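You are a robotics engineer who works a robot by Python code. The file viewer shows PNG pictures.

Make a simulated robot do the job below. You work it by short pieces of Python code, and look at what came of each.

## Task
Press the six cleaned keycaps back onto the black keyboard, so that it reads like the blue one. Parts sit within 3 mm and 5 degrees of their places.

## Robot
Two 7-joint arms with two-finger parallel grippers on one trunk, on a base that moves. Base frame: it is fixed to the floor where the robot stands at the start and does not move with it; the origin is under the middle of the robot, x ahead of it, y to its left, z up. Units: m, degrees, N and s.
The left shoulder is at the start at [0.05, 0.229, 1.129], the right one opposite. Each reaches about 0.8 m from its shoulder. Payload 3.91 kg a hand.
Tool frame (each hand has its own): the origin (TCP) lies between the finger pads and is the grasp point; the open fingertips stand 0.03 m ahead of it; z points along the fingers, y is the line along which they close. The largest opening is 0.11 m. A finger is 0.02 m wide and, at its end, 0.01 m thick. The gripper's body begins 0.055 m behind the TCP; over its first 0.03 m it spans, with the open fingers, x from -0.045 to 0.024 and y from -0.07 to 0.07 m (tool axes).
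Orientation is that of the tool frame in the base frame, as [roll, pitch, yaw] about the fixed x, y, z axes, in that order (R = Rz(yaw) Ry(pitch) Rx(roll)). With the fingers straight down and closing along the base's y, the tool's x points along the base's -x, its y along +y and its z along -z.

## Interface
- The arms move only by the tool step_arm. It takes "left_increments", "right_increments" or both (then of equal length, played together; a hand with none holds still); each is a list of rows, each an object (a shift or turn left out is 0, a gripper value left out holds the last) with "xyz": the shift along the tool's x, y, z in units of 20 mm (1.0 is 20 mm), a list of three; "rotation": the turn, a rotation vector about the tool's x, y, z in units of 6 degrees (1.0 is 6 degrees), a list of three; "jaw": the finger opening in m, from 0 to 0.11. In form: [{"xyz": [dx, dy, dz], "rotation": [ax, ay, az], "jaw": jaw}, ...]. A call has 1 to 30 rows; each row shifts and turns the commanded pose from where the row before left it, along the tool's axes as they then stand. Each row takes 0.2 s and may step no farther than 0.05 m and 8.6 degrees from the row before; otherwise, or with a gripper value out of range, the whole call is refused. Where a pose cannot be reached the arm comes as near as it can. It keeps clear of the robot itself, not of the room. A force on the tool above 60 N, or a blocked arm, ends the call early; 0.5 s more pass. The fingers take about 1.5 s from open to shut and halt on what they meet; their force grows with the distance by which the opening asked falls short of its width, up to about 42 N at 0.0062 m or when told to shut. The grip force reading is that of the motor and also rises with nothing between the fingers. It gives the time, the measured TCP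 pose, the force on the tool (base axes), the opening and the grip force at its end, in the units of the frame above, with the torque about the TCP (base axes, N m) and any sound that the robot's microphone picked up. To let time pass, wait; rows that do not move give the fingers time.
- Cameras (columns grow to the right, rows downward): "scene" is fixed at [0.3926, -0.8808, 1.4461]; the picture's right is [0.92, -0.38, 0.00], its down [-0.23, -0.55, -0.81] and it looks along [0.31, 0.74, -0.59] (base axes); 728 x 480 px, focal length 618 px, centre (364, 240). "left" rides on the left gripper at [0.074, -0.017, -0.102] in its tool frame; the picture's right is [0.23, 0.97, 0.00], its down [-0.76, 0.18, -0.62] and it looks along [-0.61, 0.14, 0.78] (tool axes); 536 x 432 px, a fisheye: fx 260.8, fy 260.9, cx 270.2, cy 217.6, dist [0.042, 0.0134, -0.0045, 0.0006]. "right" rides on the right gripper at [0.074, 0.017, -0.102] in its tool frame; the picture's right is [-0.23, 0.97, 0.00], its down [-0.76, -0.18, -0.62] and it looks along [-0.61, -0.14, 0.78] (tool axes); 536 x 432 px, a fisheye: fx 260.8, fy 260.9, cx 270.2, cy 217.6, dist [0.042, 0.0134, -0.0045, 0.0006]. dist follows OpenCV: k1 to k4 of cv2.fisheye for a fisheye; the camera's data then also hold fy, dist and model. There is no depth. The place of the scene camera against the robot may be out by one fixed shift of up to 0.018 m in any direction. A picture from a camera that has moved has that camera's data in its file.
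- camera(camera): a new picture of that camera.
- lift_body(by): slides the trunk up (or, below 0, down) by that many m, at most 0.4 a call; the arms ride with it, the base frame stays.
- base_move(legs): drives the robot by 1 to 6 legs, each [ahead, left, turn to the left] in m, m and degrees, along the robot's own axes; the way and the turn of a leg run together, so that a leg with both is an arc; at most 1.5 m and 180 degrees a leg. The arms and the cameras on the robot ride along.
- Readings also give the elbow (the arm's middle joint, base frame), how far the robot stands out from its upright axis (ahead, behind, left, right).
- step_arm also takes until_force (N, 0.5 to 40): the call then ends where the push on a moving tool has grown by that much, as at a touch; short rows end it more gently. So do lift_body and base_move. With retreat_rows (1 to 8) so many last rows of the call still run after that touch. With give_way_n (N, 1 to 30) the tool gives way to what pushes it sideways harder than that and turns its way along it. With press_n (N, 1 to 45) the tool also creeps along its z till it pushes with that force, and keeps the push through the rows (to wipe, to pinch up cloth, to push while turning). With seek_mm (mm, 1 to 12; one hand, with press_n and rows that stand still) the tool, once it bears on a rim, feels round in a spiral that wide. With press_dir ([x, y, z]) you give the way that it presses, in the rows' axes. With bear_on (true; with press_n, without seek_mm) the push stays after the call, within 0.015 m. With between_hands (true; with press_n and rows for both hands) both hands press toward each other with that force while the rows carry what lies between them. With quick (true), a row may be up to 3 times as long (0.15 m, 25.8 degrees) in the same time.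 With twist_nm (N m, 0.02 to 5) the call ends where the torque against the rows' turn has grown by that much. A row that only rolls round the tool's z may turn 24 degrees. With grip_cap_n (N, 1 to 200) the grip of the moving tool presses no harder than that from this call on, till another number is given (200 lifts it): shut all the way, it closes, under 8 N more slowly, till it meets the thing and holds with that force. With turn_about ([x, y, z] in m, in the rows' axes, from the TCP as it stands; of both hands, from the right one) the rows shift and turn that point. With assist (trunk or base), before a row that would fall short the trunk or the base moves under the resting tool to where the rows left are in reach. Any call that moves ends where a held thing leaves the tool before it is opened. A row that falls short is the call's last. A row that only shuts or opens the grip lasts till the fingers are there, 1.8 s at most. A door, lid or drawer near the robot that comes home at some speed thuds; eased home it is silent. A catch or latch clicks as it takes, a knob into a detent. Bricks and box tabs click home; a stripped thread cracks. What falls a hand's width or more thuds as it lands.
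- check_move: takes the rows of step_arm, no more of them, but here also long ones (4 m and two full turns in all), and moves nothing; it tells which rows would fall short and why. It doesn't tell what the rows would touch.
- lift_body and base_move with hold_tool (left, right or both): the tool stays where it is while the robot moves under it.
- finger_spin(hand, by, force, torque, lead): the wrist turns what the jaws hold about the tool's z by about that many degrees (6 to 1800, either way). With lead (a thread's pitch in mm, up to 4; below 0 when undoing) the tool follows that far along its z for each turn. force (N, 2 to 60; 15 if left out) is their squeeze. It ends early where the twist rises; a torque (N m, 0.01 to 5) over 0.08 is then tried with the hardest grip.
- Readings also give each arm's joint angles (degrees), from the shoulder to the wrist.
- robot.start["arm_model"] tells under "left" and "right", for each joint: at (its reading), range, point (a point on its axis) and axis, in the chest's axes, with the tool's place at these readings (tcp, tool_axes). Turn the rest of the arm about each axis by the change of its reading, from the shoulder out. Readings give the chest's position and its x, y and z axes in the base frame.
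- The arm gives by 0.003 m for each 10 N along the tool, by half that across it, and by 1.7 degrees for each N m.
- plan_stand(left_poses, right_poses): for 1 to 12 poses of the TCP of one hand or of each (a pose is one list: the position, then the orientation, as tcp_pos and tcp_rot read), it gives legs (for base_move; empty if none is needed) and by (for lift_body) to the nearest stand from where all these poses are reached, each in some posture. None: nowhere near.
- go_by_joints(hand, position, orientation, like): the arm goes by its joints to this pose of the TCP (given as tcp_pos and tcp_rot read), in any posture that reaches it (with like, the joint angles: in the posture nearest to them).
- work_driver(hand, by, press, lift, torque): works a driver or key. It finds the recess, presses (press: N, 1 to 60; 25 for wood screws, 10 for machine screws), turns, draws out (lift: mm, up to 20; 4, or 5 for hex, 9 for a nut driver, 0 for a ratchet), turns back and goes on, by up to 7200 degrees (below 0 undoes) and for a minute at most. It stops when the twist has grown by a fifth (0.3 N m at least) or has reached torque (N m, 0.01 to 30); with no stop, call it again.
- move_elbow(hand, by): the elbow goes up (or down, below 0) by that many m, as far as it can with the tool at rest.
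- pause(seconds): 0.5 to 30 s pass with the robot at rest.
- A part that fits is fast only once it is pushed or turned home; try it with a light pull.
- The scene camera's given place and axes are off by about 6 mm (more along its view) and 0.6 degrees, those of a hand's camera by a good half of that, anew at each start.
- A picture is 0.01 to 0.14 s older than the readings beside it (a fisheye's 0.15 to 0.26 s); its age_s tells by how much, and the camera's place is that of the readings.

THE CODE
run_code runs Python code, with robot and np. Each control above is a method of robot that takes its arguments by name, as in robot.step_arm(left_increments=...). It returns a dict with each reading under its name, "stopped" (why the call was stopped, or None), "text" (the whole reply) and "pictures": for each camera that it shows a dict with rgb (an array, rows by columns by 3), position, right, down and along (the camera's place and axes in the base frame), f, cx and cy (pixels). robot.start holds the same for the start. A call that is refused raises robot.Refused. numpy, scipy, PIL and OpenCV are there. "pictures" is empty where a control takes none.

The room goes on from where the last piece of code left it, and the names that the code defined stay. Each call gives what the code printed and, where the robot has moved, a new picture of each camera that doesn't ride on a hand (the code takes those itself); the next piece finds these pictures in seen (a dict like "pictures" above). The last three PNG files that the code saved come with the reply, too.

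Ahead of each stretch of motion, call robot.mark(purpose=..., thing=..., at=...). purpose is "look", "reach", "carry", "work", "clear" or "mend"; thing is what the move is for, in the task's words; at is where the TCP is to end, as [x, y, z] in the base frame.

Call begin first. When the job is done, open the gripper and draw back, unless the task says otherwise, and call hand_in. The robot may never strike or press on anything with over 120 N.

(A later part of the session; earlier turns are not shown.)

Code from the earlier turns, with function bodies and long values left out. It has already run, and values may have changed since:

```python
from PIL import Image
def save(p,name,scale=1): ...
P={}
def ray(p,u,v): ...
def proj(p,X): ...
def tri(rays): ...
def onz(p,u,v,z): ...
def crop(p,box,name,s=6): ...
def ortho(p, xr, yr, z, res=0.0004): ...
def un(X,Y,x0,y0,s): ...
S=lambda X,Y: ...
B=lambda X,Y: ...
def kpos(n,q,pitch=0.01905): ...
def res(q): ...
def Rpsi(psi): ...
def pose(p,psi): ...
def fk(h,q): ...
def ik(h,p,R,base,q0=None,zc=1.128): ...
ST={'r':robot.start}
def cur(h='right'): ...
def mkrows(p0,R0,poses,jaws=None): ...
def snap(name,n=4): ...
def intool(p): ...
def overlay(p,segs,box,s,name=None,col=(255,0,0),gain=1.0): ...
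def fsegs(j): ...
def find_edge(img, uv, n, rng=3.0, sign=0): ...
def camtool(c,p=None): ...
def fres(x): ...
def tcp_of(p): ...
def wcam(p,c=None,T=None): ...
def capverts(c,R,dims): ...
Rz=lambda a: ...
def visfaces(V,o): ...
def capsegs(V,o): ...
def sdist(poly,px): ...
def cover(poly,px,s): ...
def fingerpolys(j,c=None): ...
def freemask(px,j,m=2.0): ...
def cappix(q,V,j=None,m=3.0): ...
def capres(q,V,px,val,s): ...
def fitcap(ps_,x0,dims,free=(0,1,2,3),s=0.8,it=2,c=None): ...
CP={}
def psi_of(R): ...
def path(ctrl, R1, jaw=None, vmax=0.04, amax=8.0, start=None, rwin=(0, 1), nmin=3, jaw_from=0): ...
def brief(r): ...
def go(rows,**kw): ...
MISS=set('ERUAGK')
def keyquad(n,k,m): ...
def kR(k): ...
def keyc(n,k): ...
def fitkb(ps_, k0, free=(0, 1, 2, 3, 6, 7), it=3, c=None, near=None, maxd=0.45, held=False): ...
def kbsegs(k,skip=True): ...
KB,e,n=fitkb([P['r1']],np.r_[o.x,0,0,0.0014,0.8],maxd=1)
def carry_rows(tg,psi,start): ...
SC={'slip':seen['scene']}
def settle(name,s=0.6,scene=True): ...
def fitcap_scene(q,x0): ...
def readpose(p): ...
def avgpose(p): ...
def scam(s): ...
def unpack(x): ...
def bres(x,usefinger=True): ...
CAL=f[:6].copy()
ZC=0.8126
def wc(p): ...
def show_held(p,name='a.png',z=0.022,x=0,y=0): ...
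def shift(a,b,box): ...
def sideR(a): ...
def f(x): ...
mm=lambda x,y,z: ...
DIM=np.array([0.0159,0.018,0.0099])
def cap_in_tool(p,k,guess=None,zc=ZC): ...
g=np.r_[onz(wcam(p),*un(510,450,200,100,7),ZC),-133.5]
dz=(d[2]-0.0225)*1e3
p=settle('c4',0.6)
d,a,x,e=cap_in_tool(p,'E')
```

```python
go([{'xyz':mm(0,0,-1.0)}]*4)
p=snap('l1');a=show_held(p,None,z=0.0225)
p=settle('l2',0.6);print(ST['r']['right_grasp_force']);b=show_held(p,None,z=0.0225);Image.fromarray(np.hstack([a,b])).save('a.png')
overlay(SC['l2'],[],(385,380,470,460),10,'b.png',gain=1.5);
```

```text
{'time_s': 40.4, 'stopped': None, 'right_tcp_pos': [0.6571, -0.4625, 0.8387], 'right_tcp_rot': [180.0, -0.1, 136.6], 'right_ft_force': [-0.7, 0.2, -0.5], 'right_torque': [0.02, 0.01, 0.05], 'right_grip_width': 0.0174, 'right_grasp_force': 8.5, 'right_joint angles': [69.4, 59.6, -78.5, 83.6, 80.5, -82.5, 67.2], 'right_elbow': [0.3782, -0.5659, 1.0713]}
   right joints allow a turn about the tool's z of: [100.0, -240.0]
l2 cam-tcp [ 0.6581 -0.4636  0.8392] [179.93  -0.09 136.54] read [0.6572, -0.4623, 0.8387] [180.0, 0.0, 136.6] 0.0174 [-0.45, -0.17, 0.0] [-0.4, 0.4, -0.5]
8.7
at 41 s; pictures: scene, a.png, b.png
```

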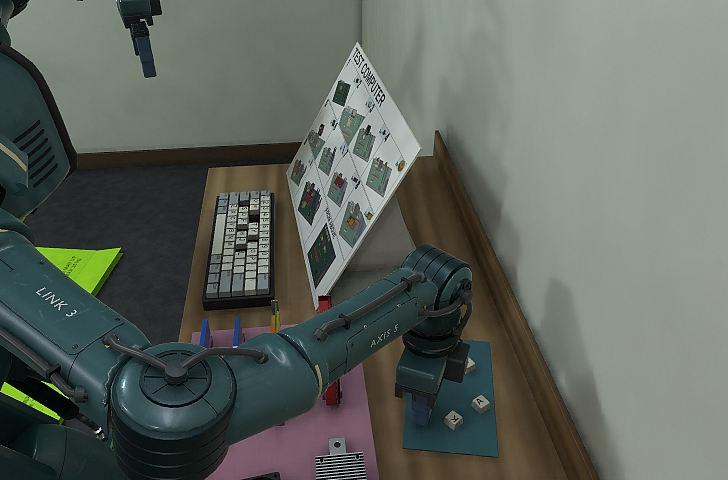

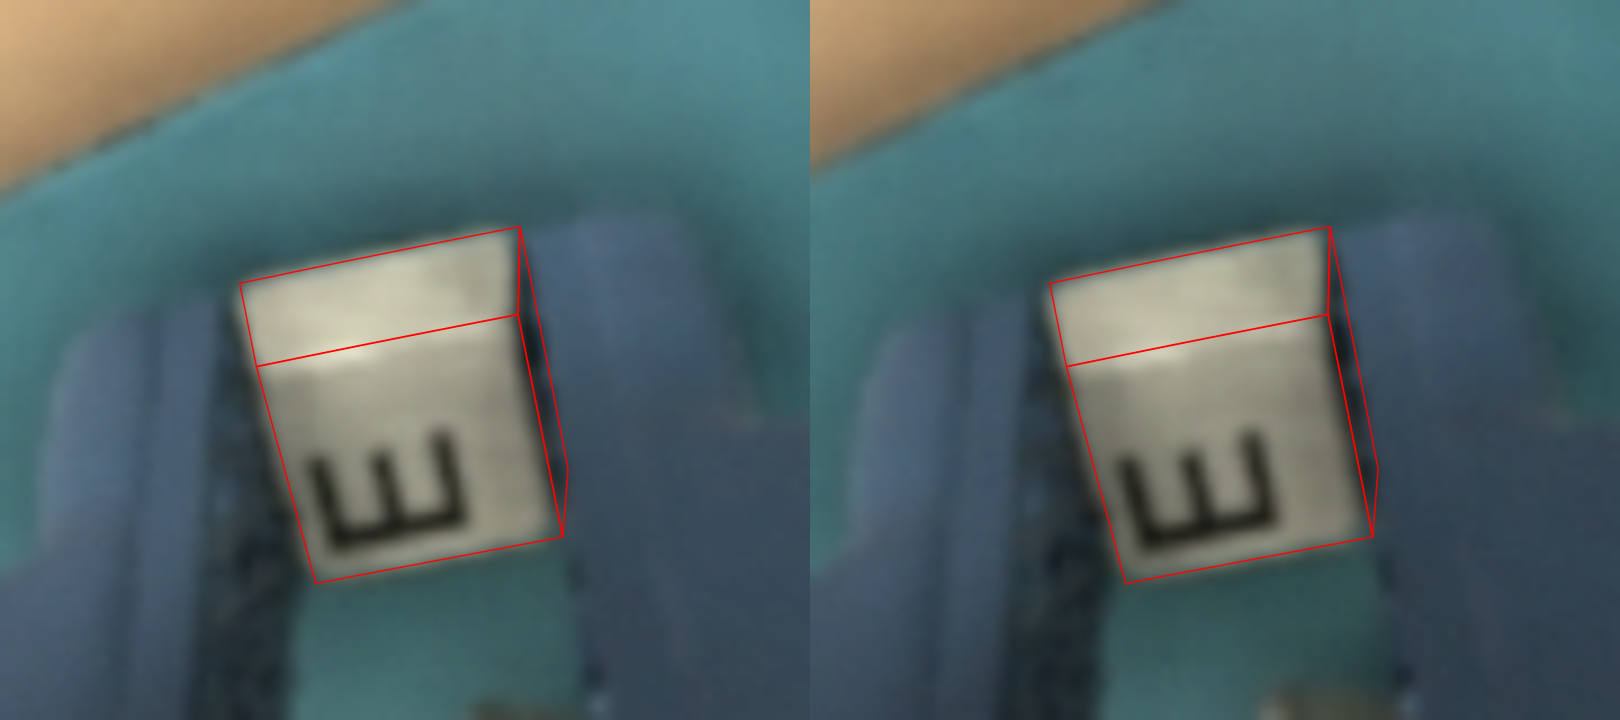

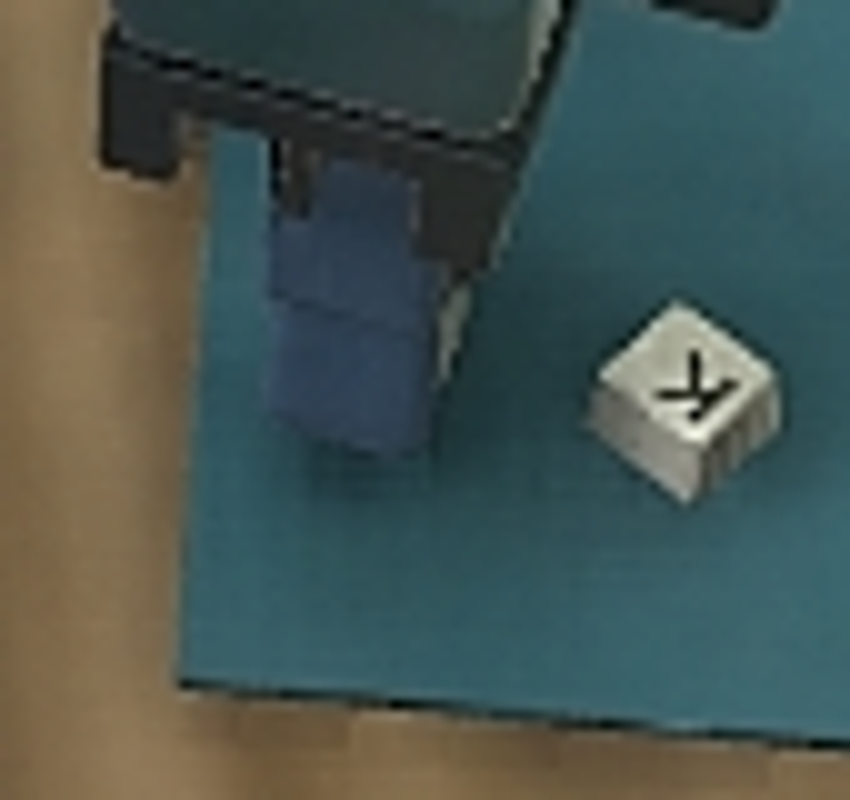

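```python
KB[2]=0.831
tg=keyc('E',KB)+[0,0,0.06]
robot.mark(purpose='carry',thing='keycap E',at=tg.tolist())
go([{'xyz':mm(0,0,-d)} for d in (2,5,7,5)])
p=snap('l3');show_held(p,z=0.0225);print(shift(P['l2'],p,(268,170,290,188)))
```

```text
{'time_s': 42.2, 'stopped': None, 'right_tcp_pos': [0.6564, -0.4629, 0.8571], 'right_tcp_rot': [180.0, 0.0, 136.6], 'right_ft_force': [-0.1, 0.6, 0.2], 'right_torque': [-0.01, 0.02, 0.0], 'right_grip_width': 0.0153, 'right_grasp_force': 0.0, 'right_joint angles': [70.8, 60.2, -77.5, 84.9, 81.1, -84.9, 67.7], 'right_elbow': [0.3746, -0.5713, 1.0783]}
   right joints allow a turn about the tool's z of: [100.0, -240.0]
Traceback (most recent call last):
  File "code36", line 6, in <module>
    p=snap('l3');show_held(p,z=0.0225);print(shift(P['l2'],p,(268,170,290,188)))
                                             ~~~~~^^^^^^^^^^^^^^^^^^^^^^^^^^^^^
  File "code28", line 4, in shift
    w=np.eye(2,3,dtype=np.float32);cc,w=cv2.findTransformECC(A,B_,w,cv2.MOTION_TRANSLATION,(3,100,1e-6),None,3);return w[:,2],round(cc,3)
                                        ~~~~~~~~~~~~~~~~~~~~^^^^^^^^^^^^^^^^^^^^^^^^^^^^^^^^^^^^^^^^^^^^^^^^^^^
cv2.error: OpenCV(4.12.0) /io/opencv/modules/video/src/ecc.cpp:574: error: (-7:Iterations do not converge) NaN encountered. in function 'findTransformECC'
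at 42 s; pictures: scene, a.png
```

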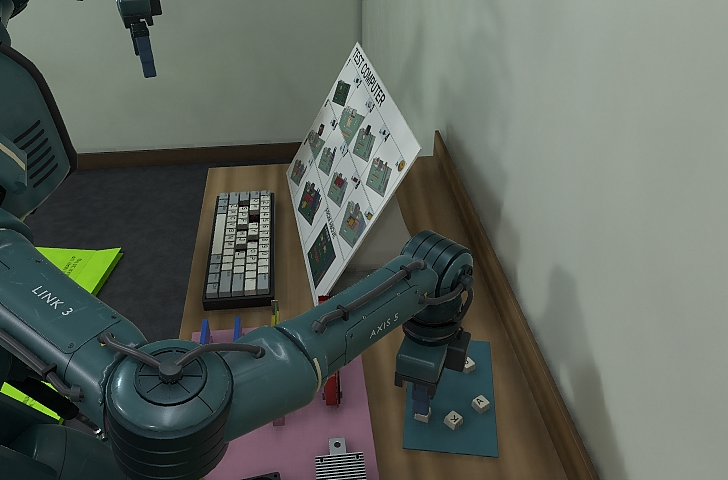

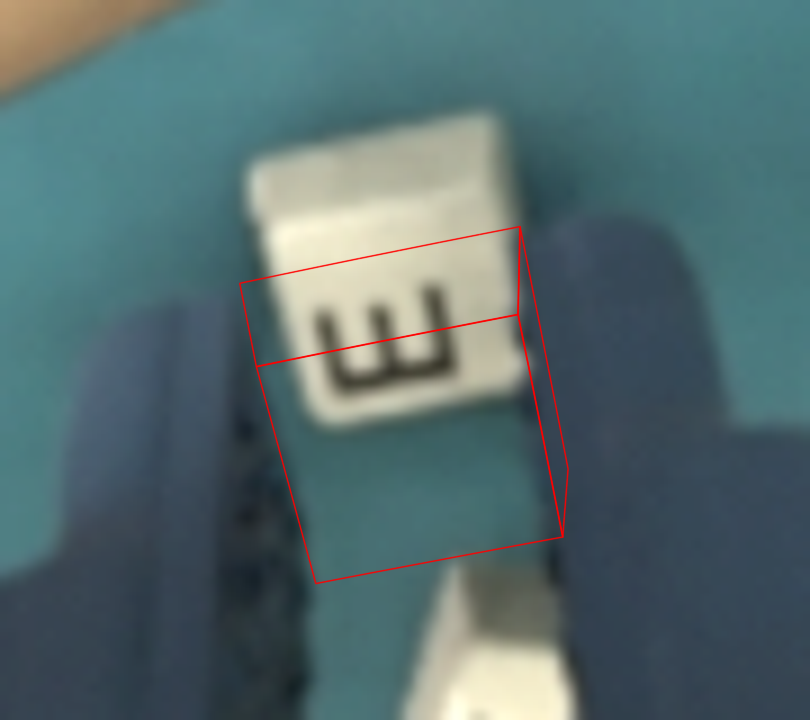

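```python
p=settle('l4',0.6);print(ST['r']['right_grasp_force'])
d,a,x,e=cap_in_tool(p,'E');print(d,a,x,e)
def jawpx(p):
    img=p['rgb'].astype(float);j=p['jaw'];out=[]
    for s in (-1,1):
        uv=proj(camtool(CAL),np.array([[0.0095,s*(j/2+0.016),z] for z in np.linspace(0.0,-0.012,7)]))
        e,g=find_edge(img,uv,np.tile([1.,0],(7,1)),rng=5);out.append(np.median(e[:,0]-uv[:,0])/2.25)
    return np.round(out,2),round(j*1e3+out[1]-out[0],2)
for n in ['r3','hE2','gE','cE','sE','gE2','mE','cE2','cE3','o1','o2','g4','c4','l1','l2','l3','l4']: print(n,P[n]['jaw'],jawpx(P[n]))
ims=[overlay(P[n],[],(235,125,325,215),5,gain=2.0) for n in ['g4','c4','l1','l2','l3','l4']]
Image.fromarray(np.vstack([np.hstack(ims[:3]),np.hstack(ims[3:])])).save('a.png')
for n in ['c4','l1','l2']: print(n,shift(P['g4'],P[n],(268,170,290,188)),shift(P['g4'],P[n],(415,100,460,145)))
```

```text
l4 cam-tcp [ 0.6572 -0.4631  0.8568] [-179.96   -0.04  136.58] read [0.6564, -0.463, 0.8571] [180.0, 0.0, 136.6] 0.0153 [0.2, -0.01, -0.02] [0.0, 0.0, 0.2]
0.0
[-0.0007 -0.0003  0.0443] -89.2927890962302 [   0.6575   -0.4638    0.8124 -132.7096    0.0159    0.018     0.0099    1.    ] 6.235742065394645
r3 0.0302 (array([ 0.62, -1.51]), np.float64(28.07))
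hE2 0.0302 (array([ 0.64, -1.67]), np.float64(27.89))
gE 0.0251 (array([ 0.63, -1.62]), np.float64(22.86))
cE 0.0176 (array([ 0.73, -1.73]), np.float64(15.14))
sE 0.0002 (array([1.72, 0.93]), np.float64(-0.6))
gE2 0.0256 (array([ 0.45, -1.39]), np.float64(23.76))
mE 0.0256 (array([ 0.49, -1.34]), np.float64(23.77))
cE2 0.0148 (array([ 0.55, -1.52]), np.float64(12.72))
cE3 0.0097 (array([ 0.63, -1.47]), np.float64(7.6))
o1 0.0147 (array([ 0.58, -1.54]), np.float64(12.58))
o2 0.0278 (array([ 0.53, -1.48]), np.float64(25.79))
g4 0.024 (array([ 1.21, -1.62]), np.float64(21.17))
c4 0.0174 (array([ 1.01, -1.46]), np.float64(14.93))
l1 0.0174 (array([ 0.83, -1.49]), np.float64(15.08))
l2 0.0174 (array([ 0.78, -1.49]), np.float64(15.13))
l3 0.0153 (array([ 0.57, -1.61]), np.float64(13.12))
l4 0.0153 (array([ 0.58, -1.63]), np.float64(13.1))
c4 (array([1.9198, 0.2023], dtype=float32), 0.968) (array([1.3226, 0.6986], dtype=float32), 0.985)
l1 (array([1.8674, 0.2361], dtype=float32), 0.959) (array([0.1677, 0.017 ], dtype=float32), 0.989)
l2 (array([1.8473, 0.2666], dtype=float32), 0.958) (array([-1.3177, -2.539 ], dtype=float32), 0.96)
at 43 s; pictures: scene, a.png
```

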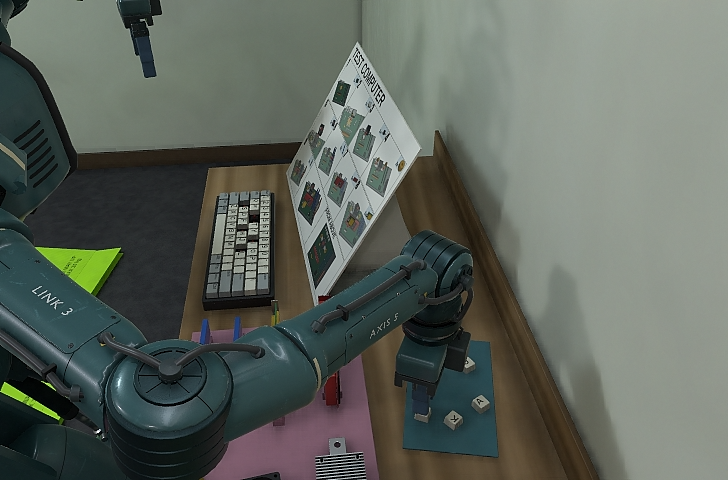

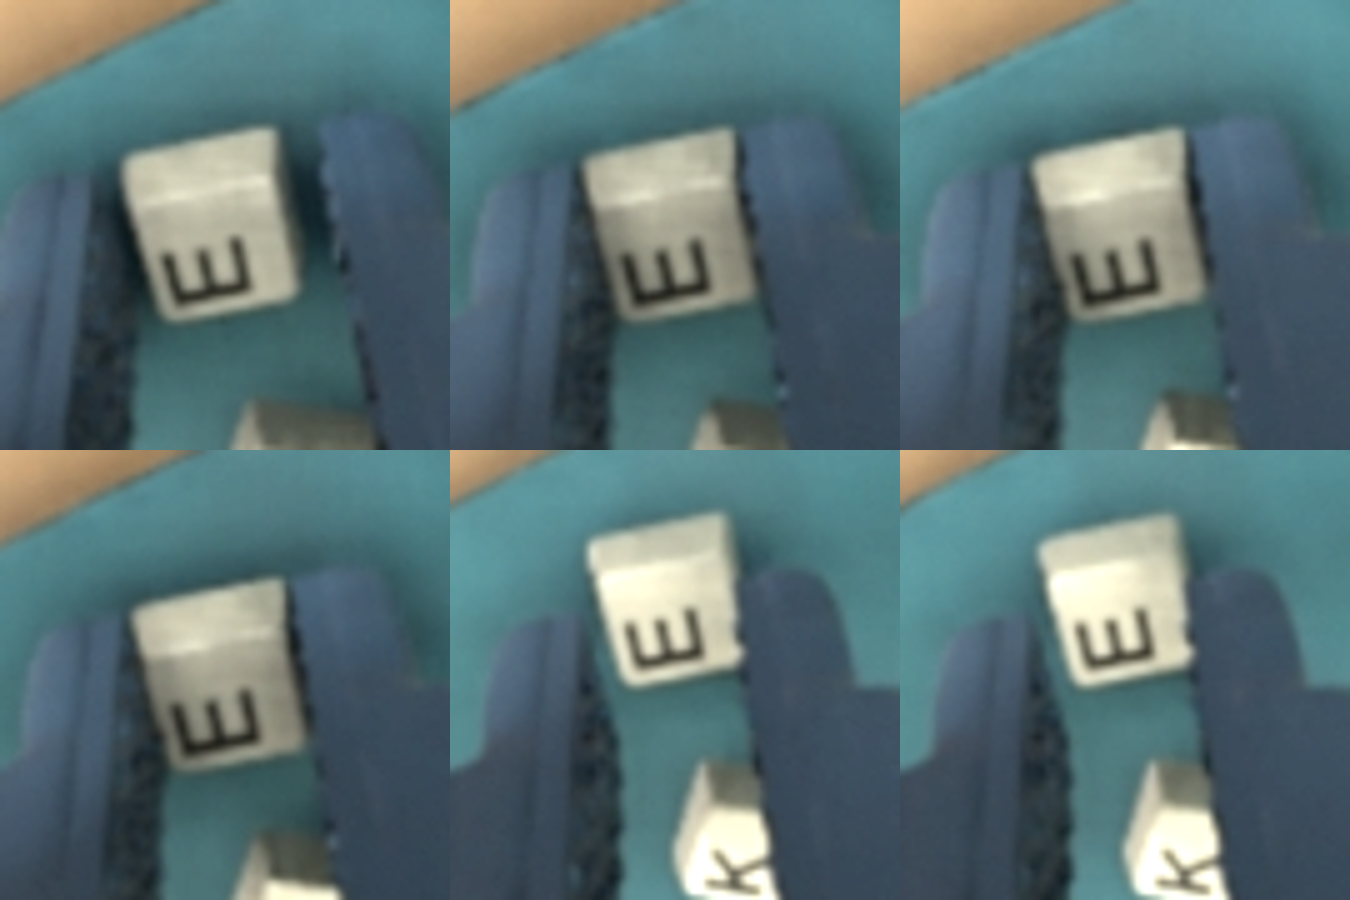

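```python
def enh(p,box,s):
    a=(p['rgb']/255.)**0.55*330-30;im=Image.fromarray(np.clip(a,0,255).astype(np.uint8)).crop(box);return np.array(im.resize((im.width*s,im.height*s),Image.LANCZOS))
ims=[enh(P[n],(240,135,322,205),7) for n in ['cE2','o1','l4','cE','l2','g4']]
Image.fromarray(np.vstack([np.hstack(ims[:3]),np.hstack(ims[3:])])).save('a.png')
a=[robot.camera(camera='left')['pictures']['left'] for _ in range(8)];pl=dict(a[0]);pl['rgb']=np.mean([x['rgb'] for x in a],0).round().astype(np.uint8)
Image.fromarray(np.hstack([enh(pl,(80,135,200,270),6),enh(pl,(340,175,460,310),6)])).save('b.png')
```

```text
at 43 s; pictures: a.png, b.png
```

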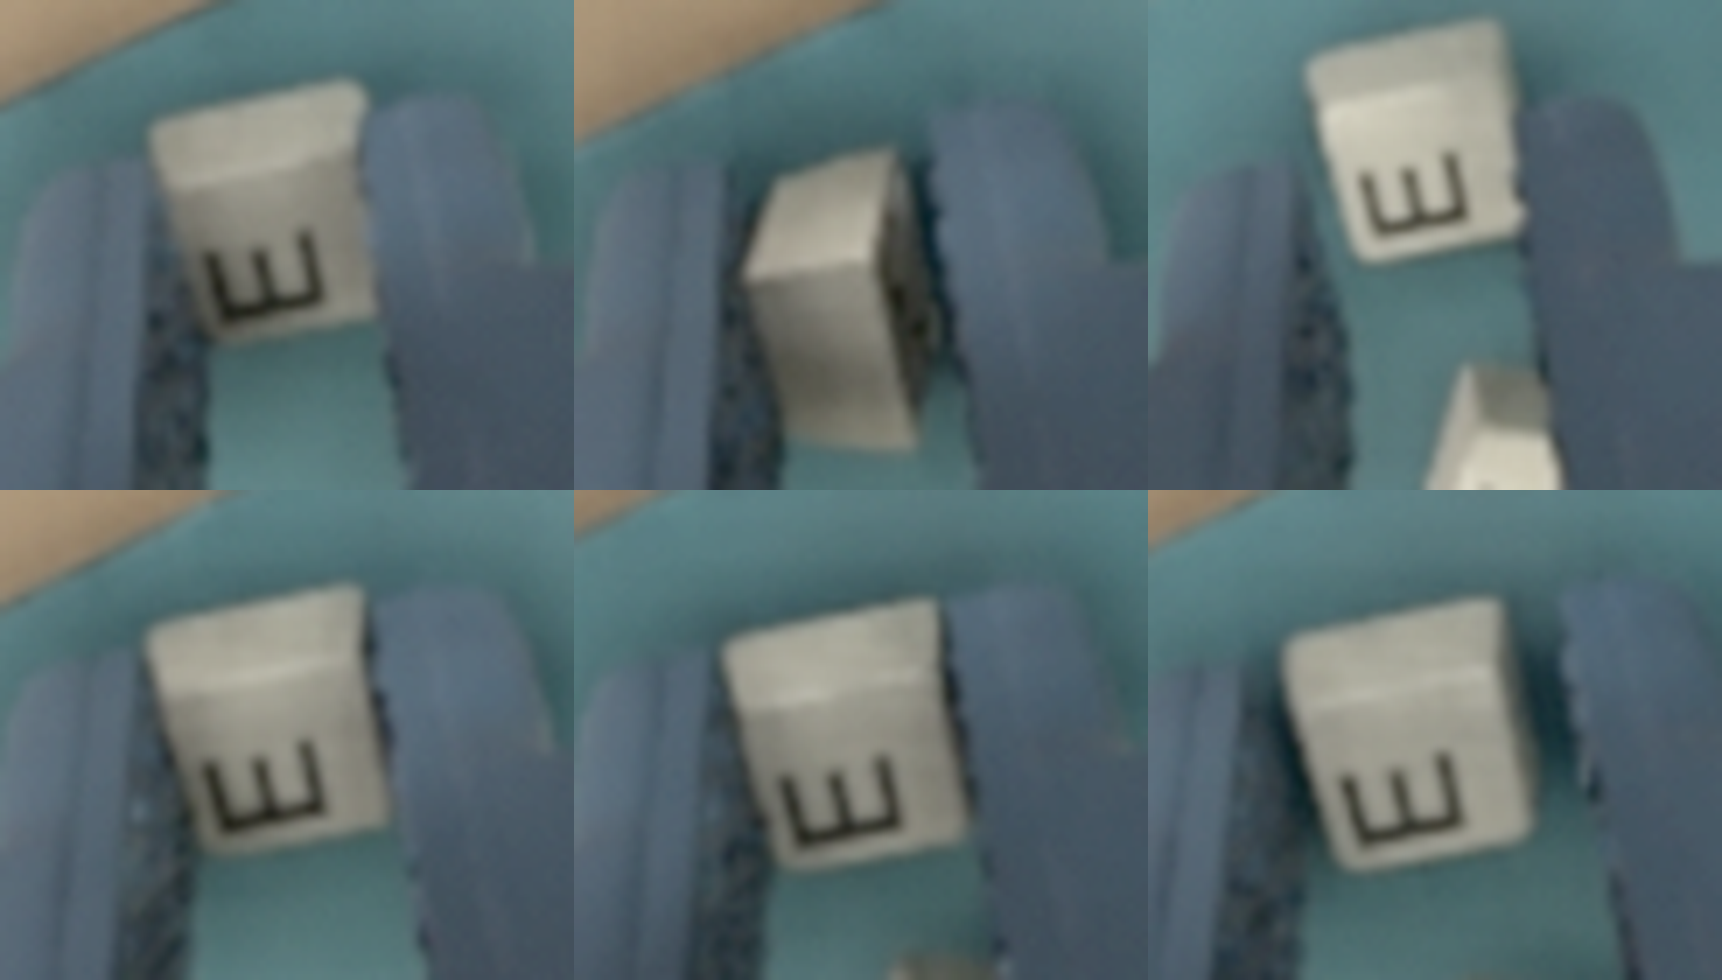

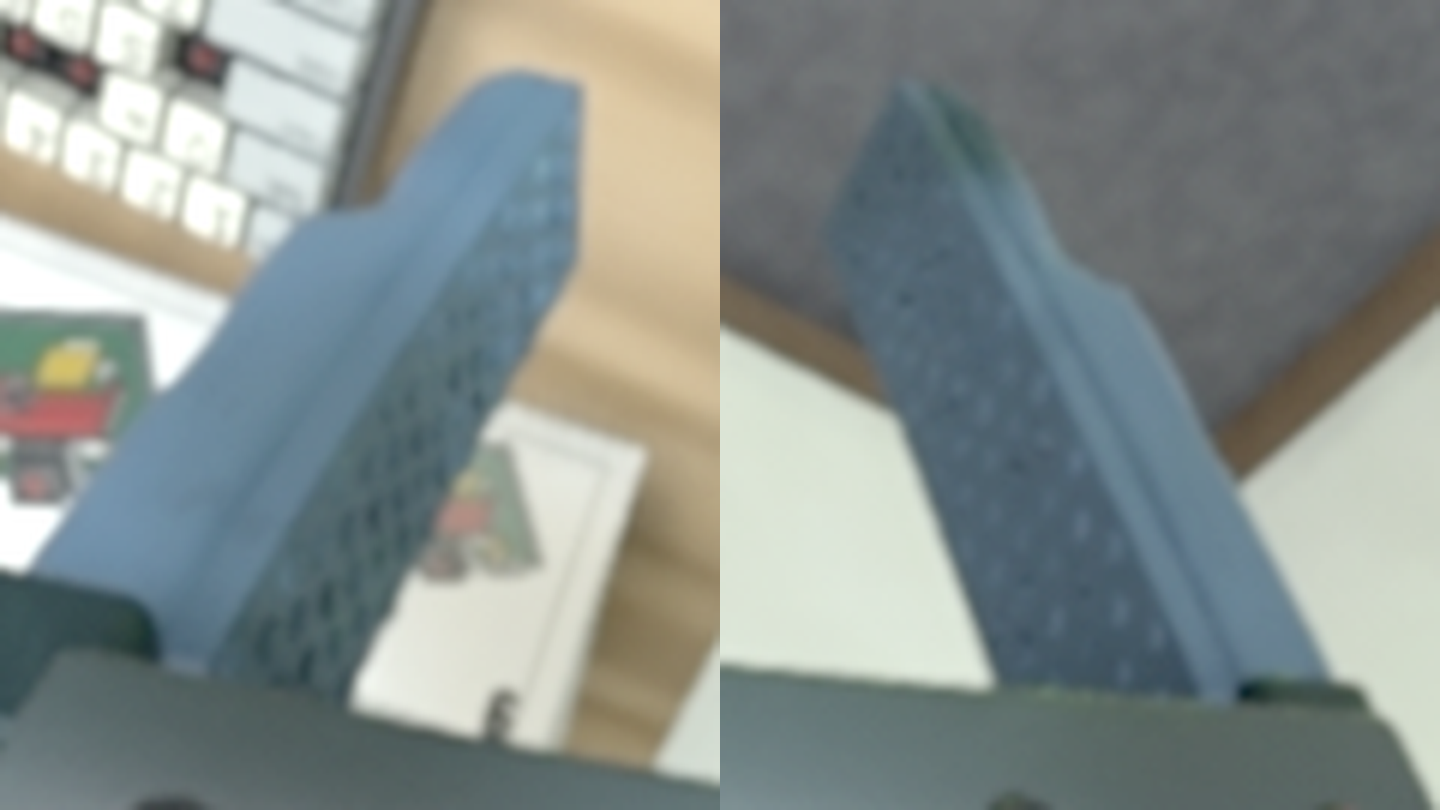

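```python
robot.mark(purpose='mend',thing='keycap E',at=[0.657,-0.464,0.8335])
t,R=avgpose(P['l4']);dz=(t[2]-0.8333)*1e3;print(dz)
go([{'xyz':mm(-0.3,0,0.5),'jaw':0.024},{'xyz':mm(-0.3,0,1.5)},{'xyz':mm(0,0,3)}]+[{'xyz':mm(0,0,(dz-5)*w)} for w in (0.25,0.3,0.25,0.15,0.05)])
p=settle('g5',0.5);d,a,x,e=cap_in_tool(p,'E');print(d,a,x,e);ia=show_held(p,None,z=0.0208)
if abs(d[1]+0.0003)<0.0012:
    go([{'jaw':0.020},{'jaw':0.0156}])
    p=settle('c5',0.6);print(ST['r']['right_grasp_force']);ia=np.hstack([ia,show_held(p,None,z=0.0208)])
Image.fromarray(ia).save('a.png')
```

```text
23.629223848706694
{'time_s': 44.9, 'stopped': None, 'right_tcp_pos': [0.6574, -0.4638, 0.8332], 'right_tcp_rot': [180.0, -0.1, 136.6], 'right_ft_force': [1.0, -0.2, 0.3], 'right_torque': [0.02, 0.03, -0.01], 'right_grip_width': 0.0244, 'right_grasp_force': 0.0, 'right_joint angles': [68.4, 59.4, -78.0, 83.3, 80.0, -82.1, 67.0], 'right_elbow': [0.3766, -0.5652, 1.0674]}
   right joints allow a turn about the tool's z of: [100.0, -240.0]
g5 cam-tcp [ 0.6566 -0.4635  0.8326] [179.99  -0.01 136.68] read [0.6574, -0.4636, 0.8333] [180.0, 0.0, 136.6] 0.0244 [0.26, 0.13, 0.12] [-0.3, 0.1, 0.3]
[0.0005 0.0004 0.0203] -89.53439208879763 [   0.6565   -0.4628    0.8122 -132.857     0.0159    0.018     0.0099    1.    ] 6.753785891399229
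{'time_s': 46.2, 'stopped': None, 'right_tcp_pos': [0.6574, -0.4636, 0.8336], 'right_tcp_rot': [180.0, 0.0, 136.6], 'right_ft_force': [-0.3, 0.6, 1.0], 'right_torque': [0.0, -0.01, 0.02], 'right_grip_width': 0.0172, 'right_grasp_force': 9.0, 'right_joint angles': [68.5, 59.4, -78.0, 83.3, 80.0, -82.1, 67.1], 'right_elbow': [0.3766, -0.5652, 1.0674]}
   right_mean force: [-0.08, 0.07, 0.03]
   right joints allow a turn about the tool's z of: [100.0, -240.0]
c5 cam-tcp [ 0.6566 -0.4635  0.8329] [179.97   0.   136.67] read [0.6574, -0.4636, 0.8336] [180.0, 0.0, 136.6] 0.0175 [0.05, 0.15, 0.38] [0.1, -0.4, 0.8]
12.6
at 47 s; pictures: scene, a.png
```

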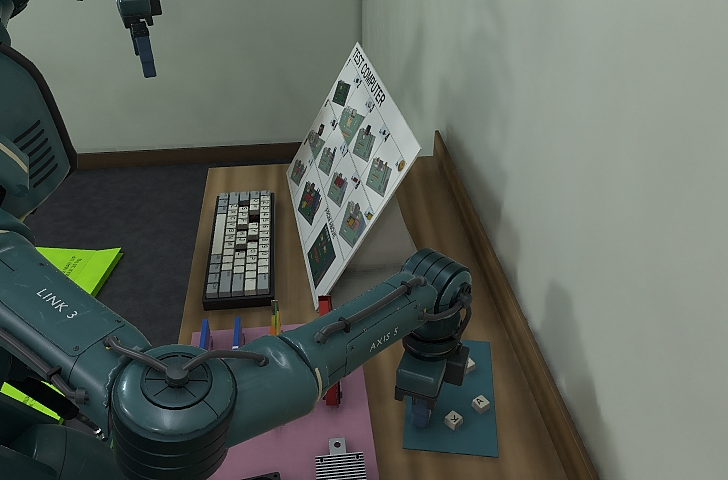

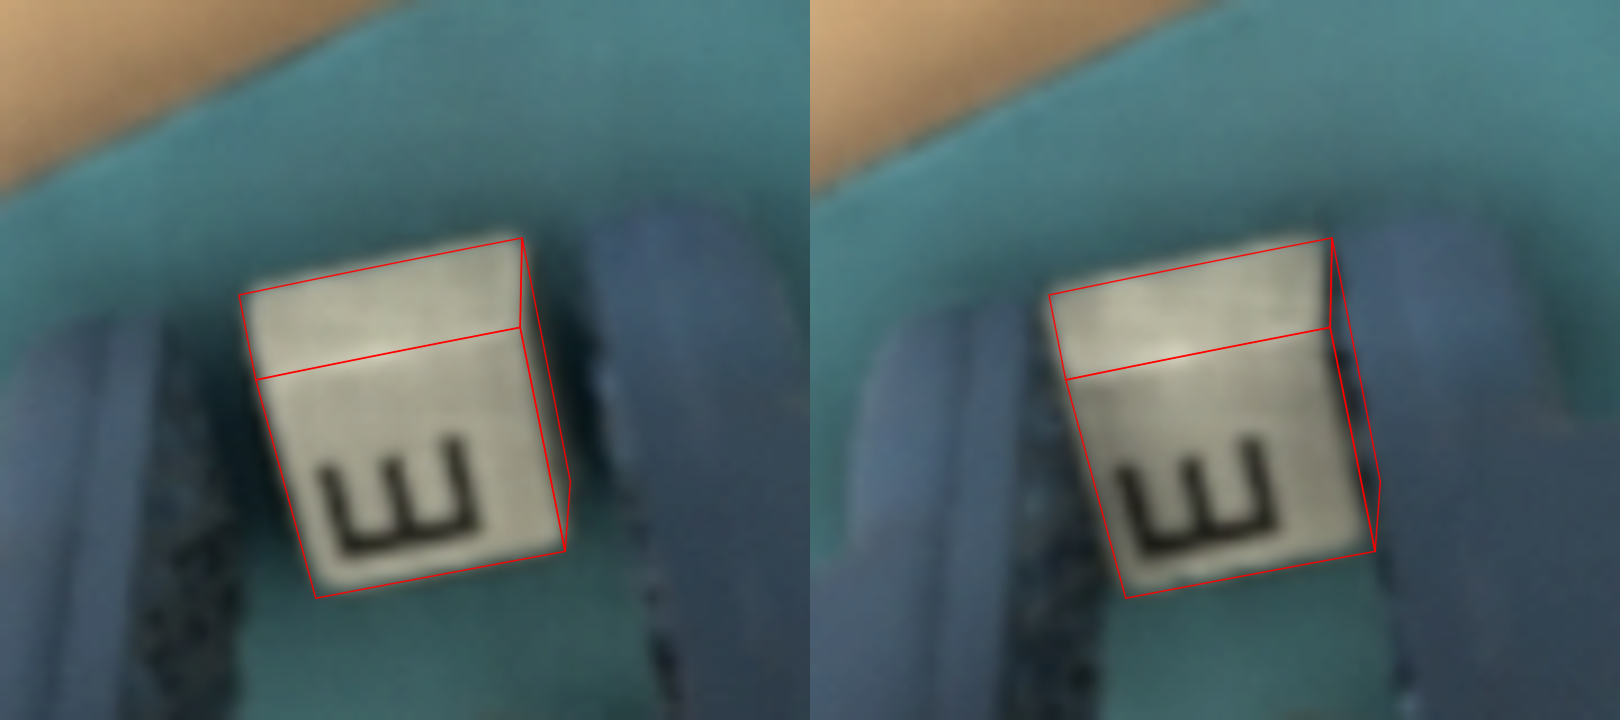

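```python
def held_shift(a,b):
    try: return shift(a,b,(268,166,292,190))
    except Exception as ex: return 'lost'
go([{'xyz':mm(0,0,-d)} for d in (1,1.5,2,3,3,2)])
p=snap('l5');ia=show_held(p,None,z=0.0208);print(held_shift(P['c5'],p))
if ST['r']['right_grip_width']>0.0168:
    go([{'xyz':mm(0,0,-d)} for d in (5,8,4)])
    p=snap('l6');ia=np.hstack([ia,show_held(p,None,z=0.0208)]);print(held_shift(P['c5'],p))
Image.fromarray(ia).save('a.png')
```

```text
{'time_s': 48.3, 'stopped': None, 'right_tcp_pos': [0.6574, -0.463, 0.8454], 'right_tcp_rot': [179.9, 0.1, 136.7], 'right_ft_force': [-0.3, 0.1, 0.4], 'right_torque': [0.0, 0.02, 0.01], 'right_grip_width': 0.0175, 'right_grasp_force': 12.6, 'right_joint angles': [69.4, 59.9, -77.4, 84.2, 80.4, -83.7, 67.3], 'right_elbow': [0.3753, -0.5658, 1.0703]}
   right joints allow a turn about the tool's z of: [100.0, -240.0]
(array([ 0.0059, -0.0021], dtype=float32), 0.995)
{'time_s': 49.3, 'stopped': None, 'right_tcp_pos': [0.6579, -0.4635, 0.8632], 'right_tcp_rot': [179.9, 0.0, 136.6], 'right_ft_force': [0.4, -0.6, 0.9], 'right_torque': [-0.01, 0.03, -0.04], 'right_grip_width': 0.0175, 'right_grasp_force': 13.1, 'right_joint angles': [70.9, 60.4, -76.4, 85.1, 81.0, -86.0, 67.5], 'right_elbow': [0.3761, -0.5687, 1.081]}
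   right joints allow a turn about the tool's z of: [100.0, -240.0]
(array([-0.0068, -0.9054], dtype=float32), 0.685)
at 49 s; pictures: scene, a.png
```

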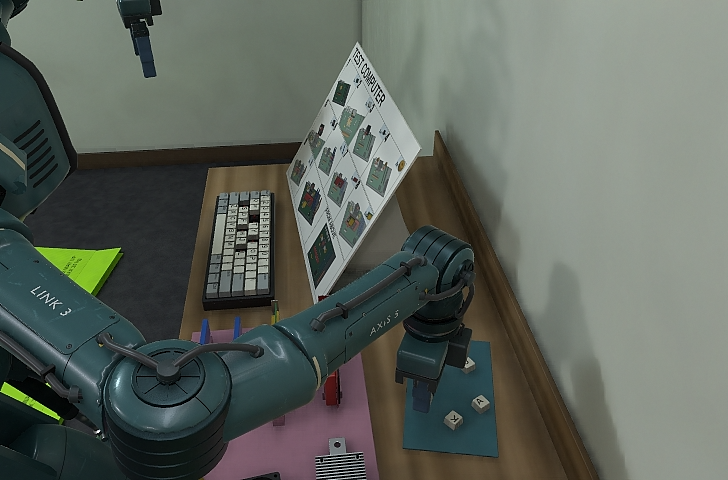

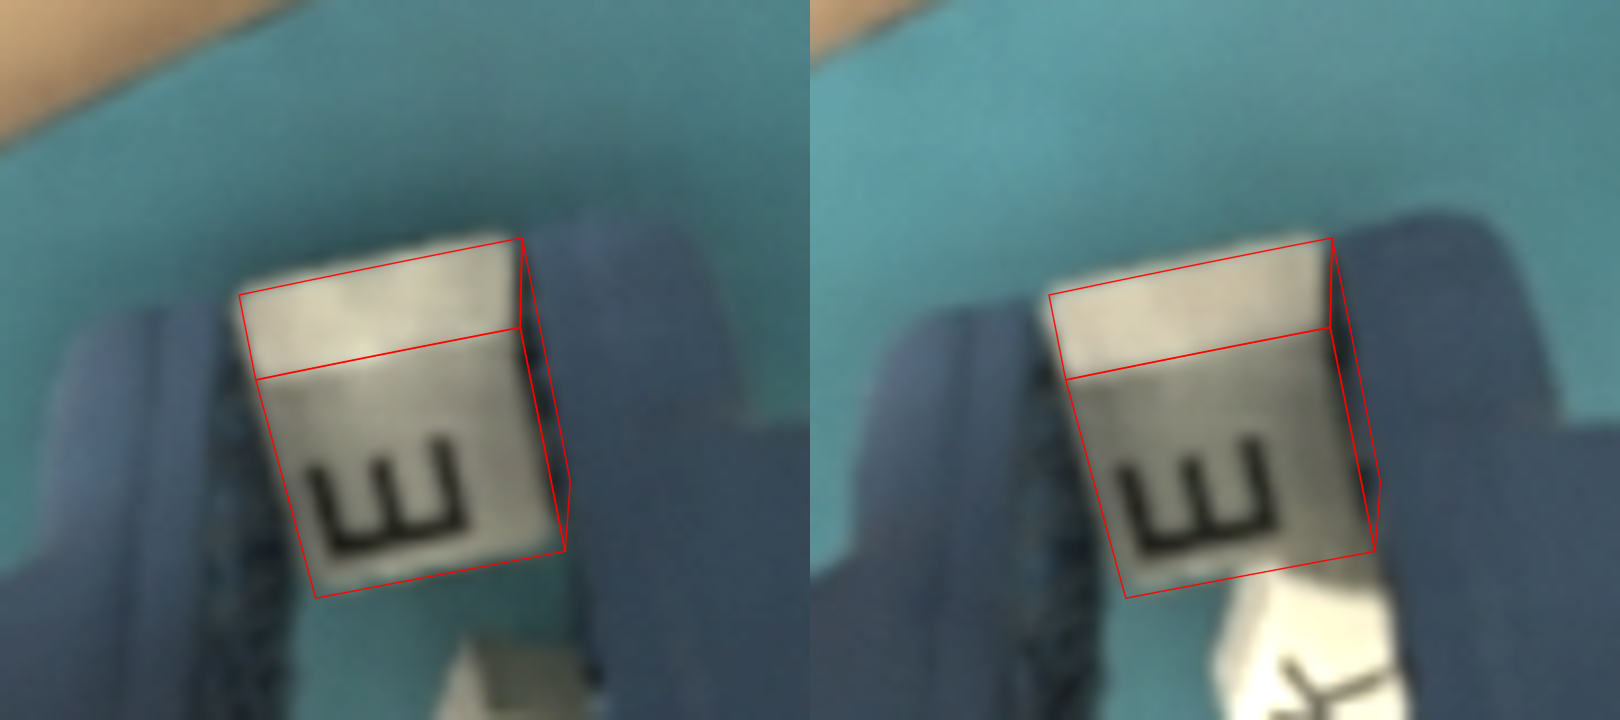

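```python
tg=keyc('E',KB)+[0,0,0.052];print(tg)
robot.mark(purpose='carry',thing='keycap E',at=tg.tolist())
go(carry_rows(tg,KB[3]+90,avgpose(P['l6'])))
p=settle('kE',0.6);save(p,'a.png',2)
q=wcam(p);overlay(q,kbsegs(KB),(130,20,430,260),4,'b.png');show_held(p,'c.png',z=0.0208);
```

```text
[0.5699 0.0262 0.883 ]
{'time_s': 53.9, 'stopped': None, 'right_tcp_pos': [0.5677, 0.0262, 0.882], 'right_tcp_rot': [-179.8, -0.1, -106.3], 'right_ft_force': [0.0, -0.5, -0.1], 'right_torque': [0.01, -0.01, -0.01], 'right_grip_width': 0.0175, 'right_grasp_force': 13.2, 'right_joint angles': [78.8, -3.4, -87.5, 80.5, 78.2, -91.5, 10.1], 'right_elbow': [0.5138, -0.2693, 1.0698]}
   right joints allow a turn about the tool's z of: [170.0, -180.0]
kE cam-tcp [0.5675 0.0253 0.8823] [-179.76   -0.25 -106.55] read [0.5677, 0.026, 0.8822] [-179.7, -0.1, -106.3] 0.0175 [0.07, 0.09, 0.23] [1.0, -0.5, 0.0]
at 55 s; pictures: scene, a.png, b.png, c.png
```

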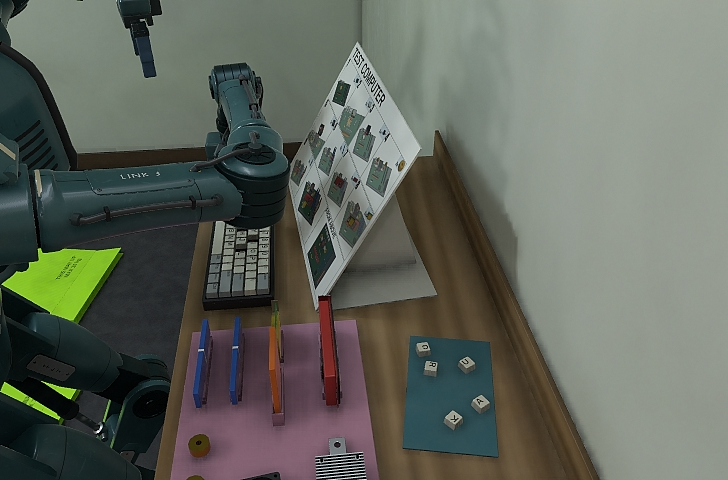

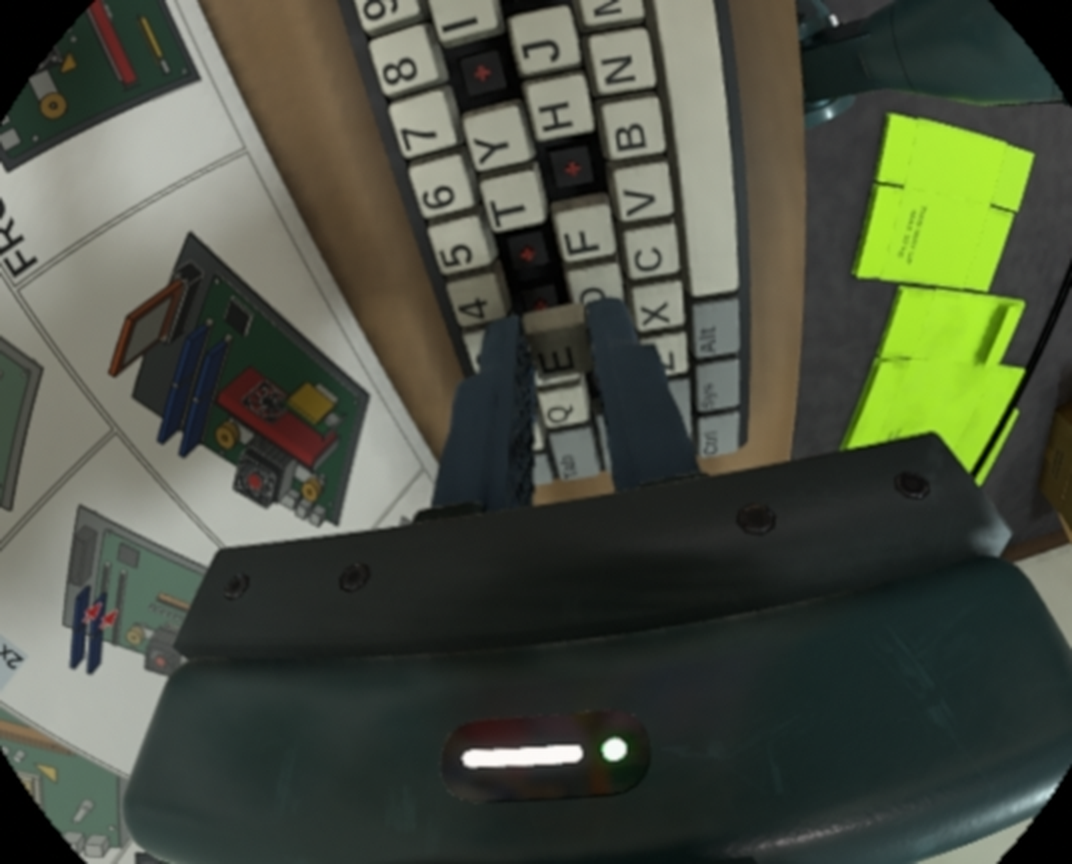

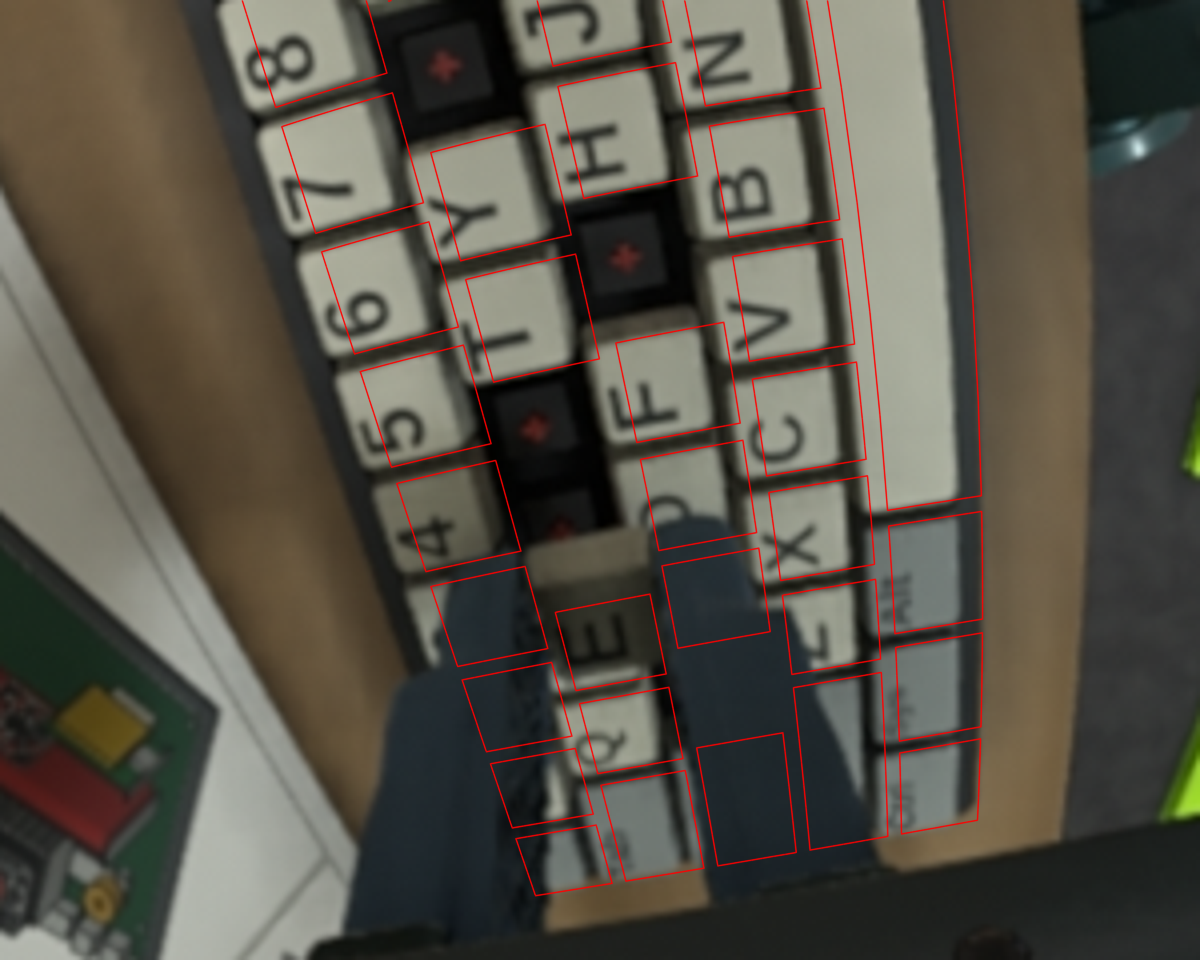

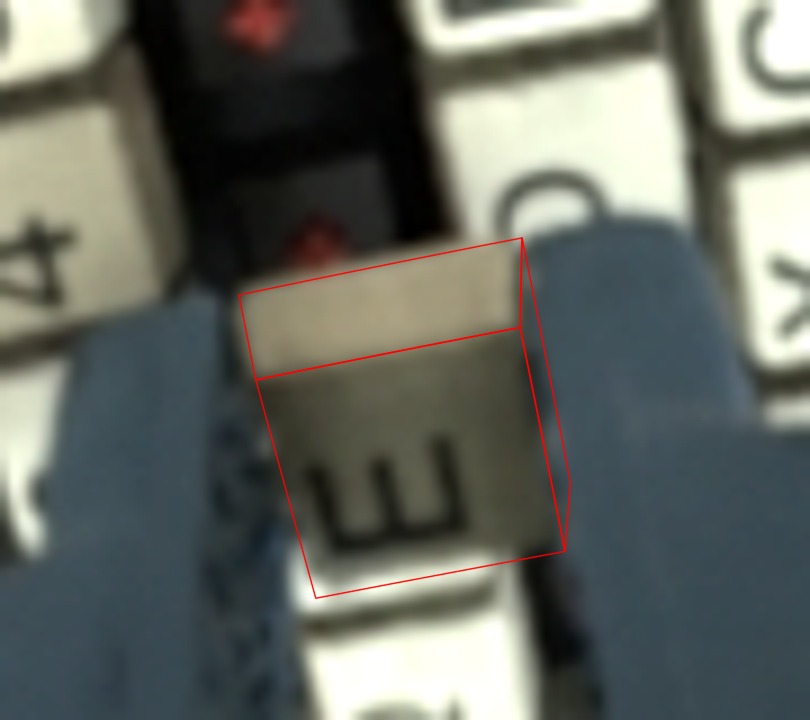

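```python
def lin(p):
    q=dict(p);q['rgb']=(p['rgb']/255.)**2.2*400;return q
def kb_in_tool(p,key,k0,held=True,free=(0,1,2,3,4,5,6,7)):
    k,e,n=fitkb([lin(p)],k0,free=free,held=held,it=4,near=(key,0.10));t,R=tcp_of(p)
    Rt=R.T@kR(k);d=R.T@(keyc(key,k)-t)
    yaw=(np.degrees(np.arctan2(Rt[1,0],Rt[0,0]))+45)%90-45
    print('kb',k,round(e,1),n,'| key in tool mm',(d*1e3).round(2),'yaw',round(yaw,2),'normal',np.degrees(Rt[:2,2]).round(2))
    return k,d,yaw,Rt
p=P['kE'];k0=KB.copy();k0[:2]+=[0.0033,-0.001]
k,d,yaw,Rt=kb_in_tool(p,'E',k0);k2,_,_,_=kb_in_tool(p,'E',k0,free=(0,1,2,3,6,7))
q=wcam(p);overlay(q,kbsegs(k),(170,5,390,245),5,'b.png')
def stems(p,k):
    q=wcam(p);a=p['rgb'].astype(float);red=np.maximum(a[...,0]-a[...,1]-25,0)
    for n in MISS:
        uv=proj(q,keyc(n,k)-[0,0,0.006])[0];u,v=uv.round().astype(int)
        if v<8 or v>250 or u<8 or u>527: continue
        w=red[v-7:v+8,u-7:u+8]
        if w.sum()<150: continue
        yy,xx=np.mgrid[v-7:v+8,u-7:u+8];c=((w*xx).sum()/w.sum(),(w*yy).sum()/w.sum())
        print(n,[(kR(k).T@(onz(q,*c,keyc(n,k)[2]-dz)-keyc(n,k))*1e3).round(2) for dz in (0.004,0.008)])
stems(p,k)
for n in ['g5','mE','g4','l4']:
    for fr in ([0,1,3,4,5,6,7],):
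        pp=P[n];g=CP['E'][:4].copy()
        if n=='mE': g[:2]=[0.6445,-0.4762]
        g[2]=ZC+(tcp_of(pp)[0][2]-avgpose(pp)[0][2]);x,e=fitcap([lin(pp)],g,DIM,free=fr,it=3);t,R=tcp_of(pp);print(n,R.T@(x[:3]-t)*1e3,x[3]-psi_of(R),x[4:]*1e3,e)
print(held_shift(P['g5'],P['c5']))
```

```text
kb [  0.5362  -0.0337   0.8315 -16.8509  -0.056    0.1346   0.0017   0.8944] 8.9 23 | key in tool mm [-1.4  -6.01 50.9 ] yaw 0.3 normal [ 0.19 -0.38]
kb [  0.5362  -0.0337   0.8314 -16.8555   0.       0.       0.0017   0.8942] 8.9 23 | key in tool mm [-1.4  -6.   50.84] yaw 0.3 normal [ 0.25 -0.24]
G [array([ 0.19, -0.34, -4.  ]), array([ 0.14,  0.4 , -8.  ])]
U [array([-0.26,  0.05, -4.  ]), array([ 0.16, -0.05, -8.  ])]
R [array([ 0.16, -0.68, -4.  ]), array([ 0.59,  0.65, -8.  ])]
g5 [ 0.161   0.1538 20.3431] -89.47080251046296 [  14.8991   17.1969   11.0256 1127.1516] 3.670217069546996
mE [ 0.4179 -0.7318 20.1902] -90.17303086153491 [  15.0008   17.301    10.9984 1296.9165] 4.478398995529888
g4 [-0.32   -1.2504 22.8119] -88.90287189902732 [  14.813    17.4386   11.1825 1238.5109] 4.279047963367909
l4 [-0.4464 -0.8746 44.3295] -90.29730673828723 [  15.2088   18.4428    7.5597 1383.4454] 7.861512779541583
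(array([-1.275 ,  0.0323], dtype=float32), 0.901)
at 55 s; pictures: b.png
```

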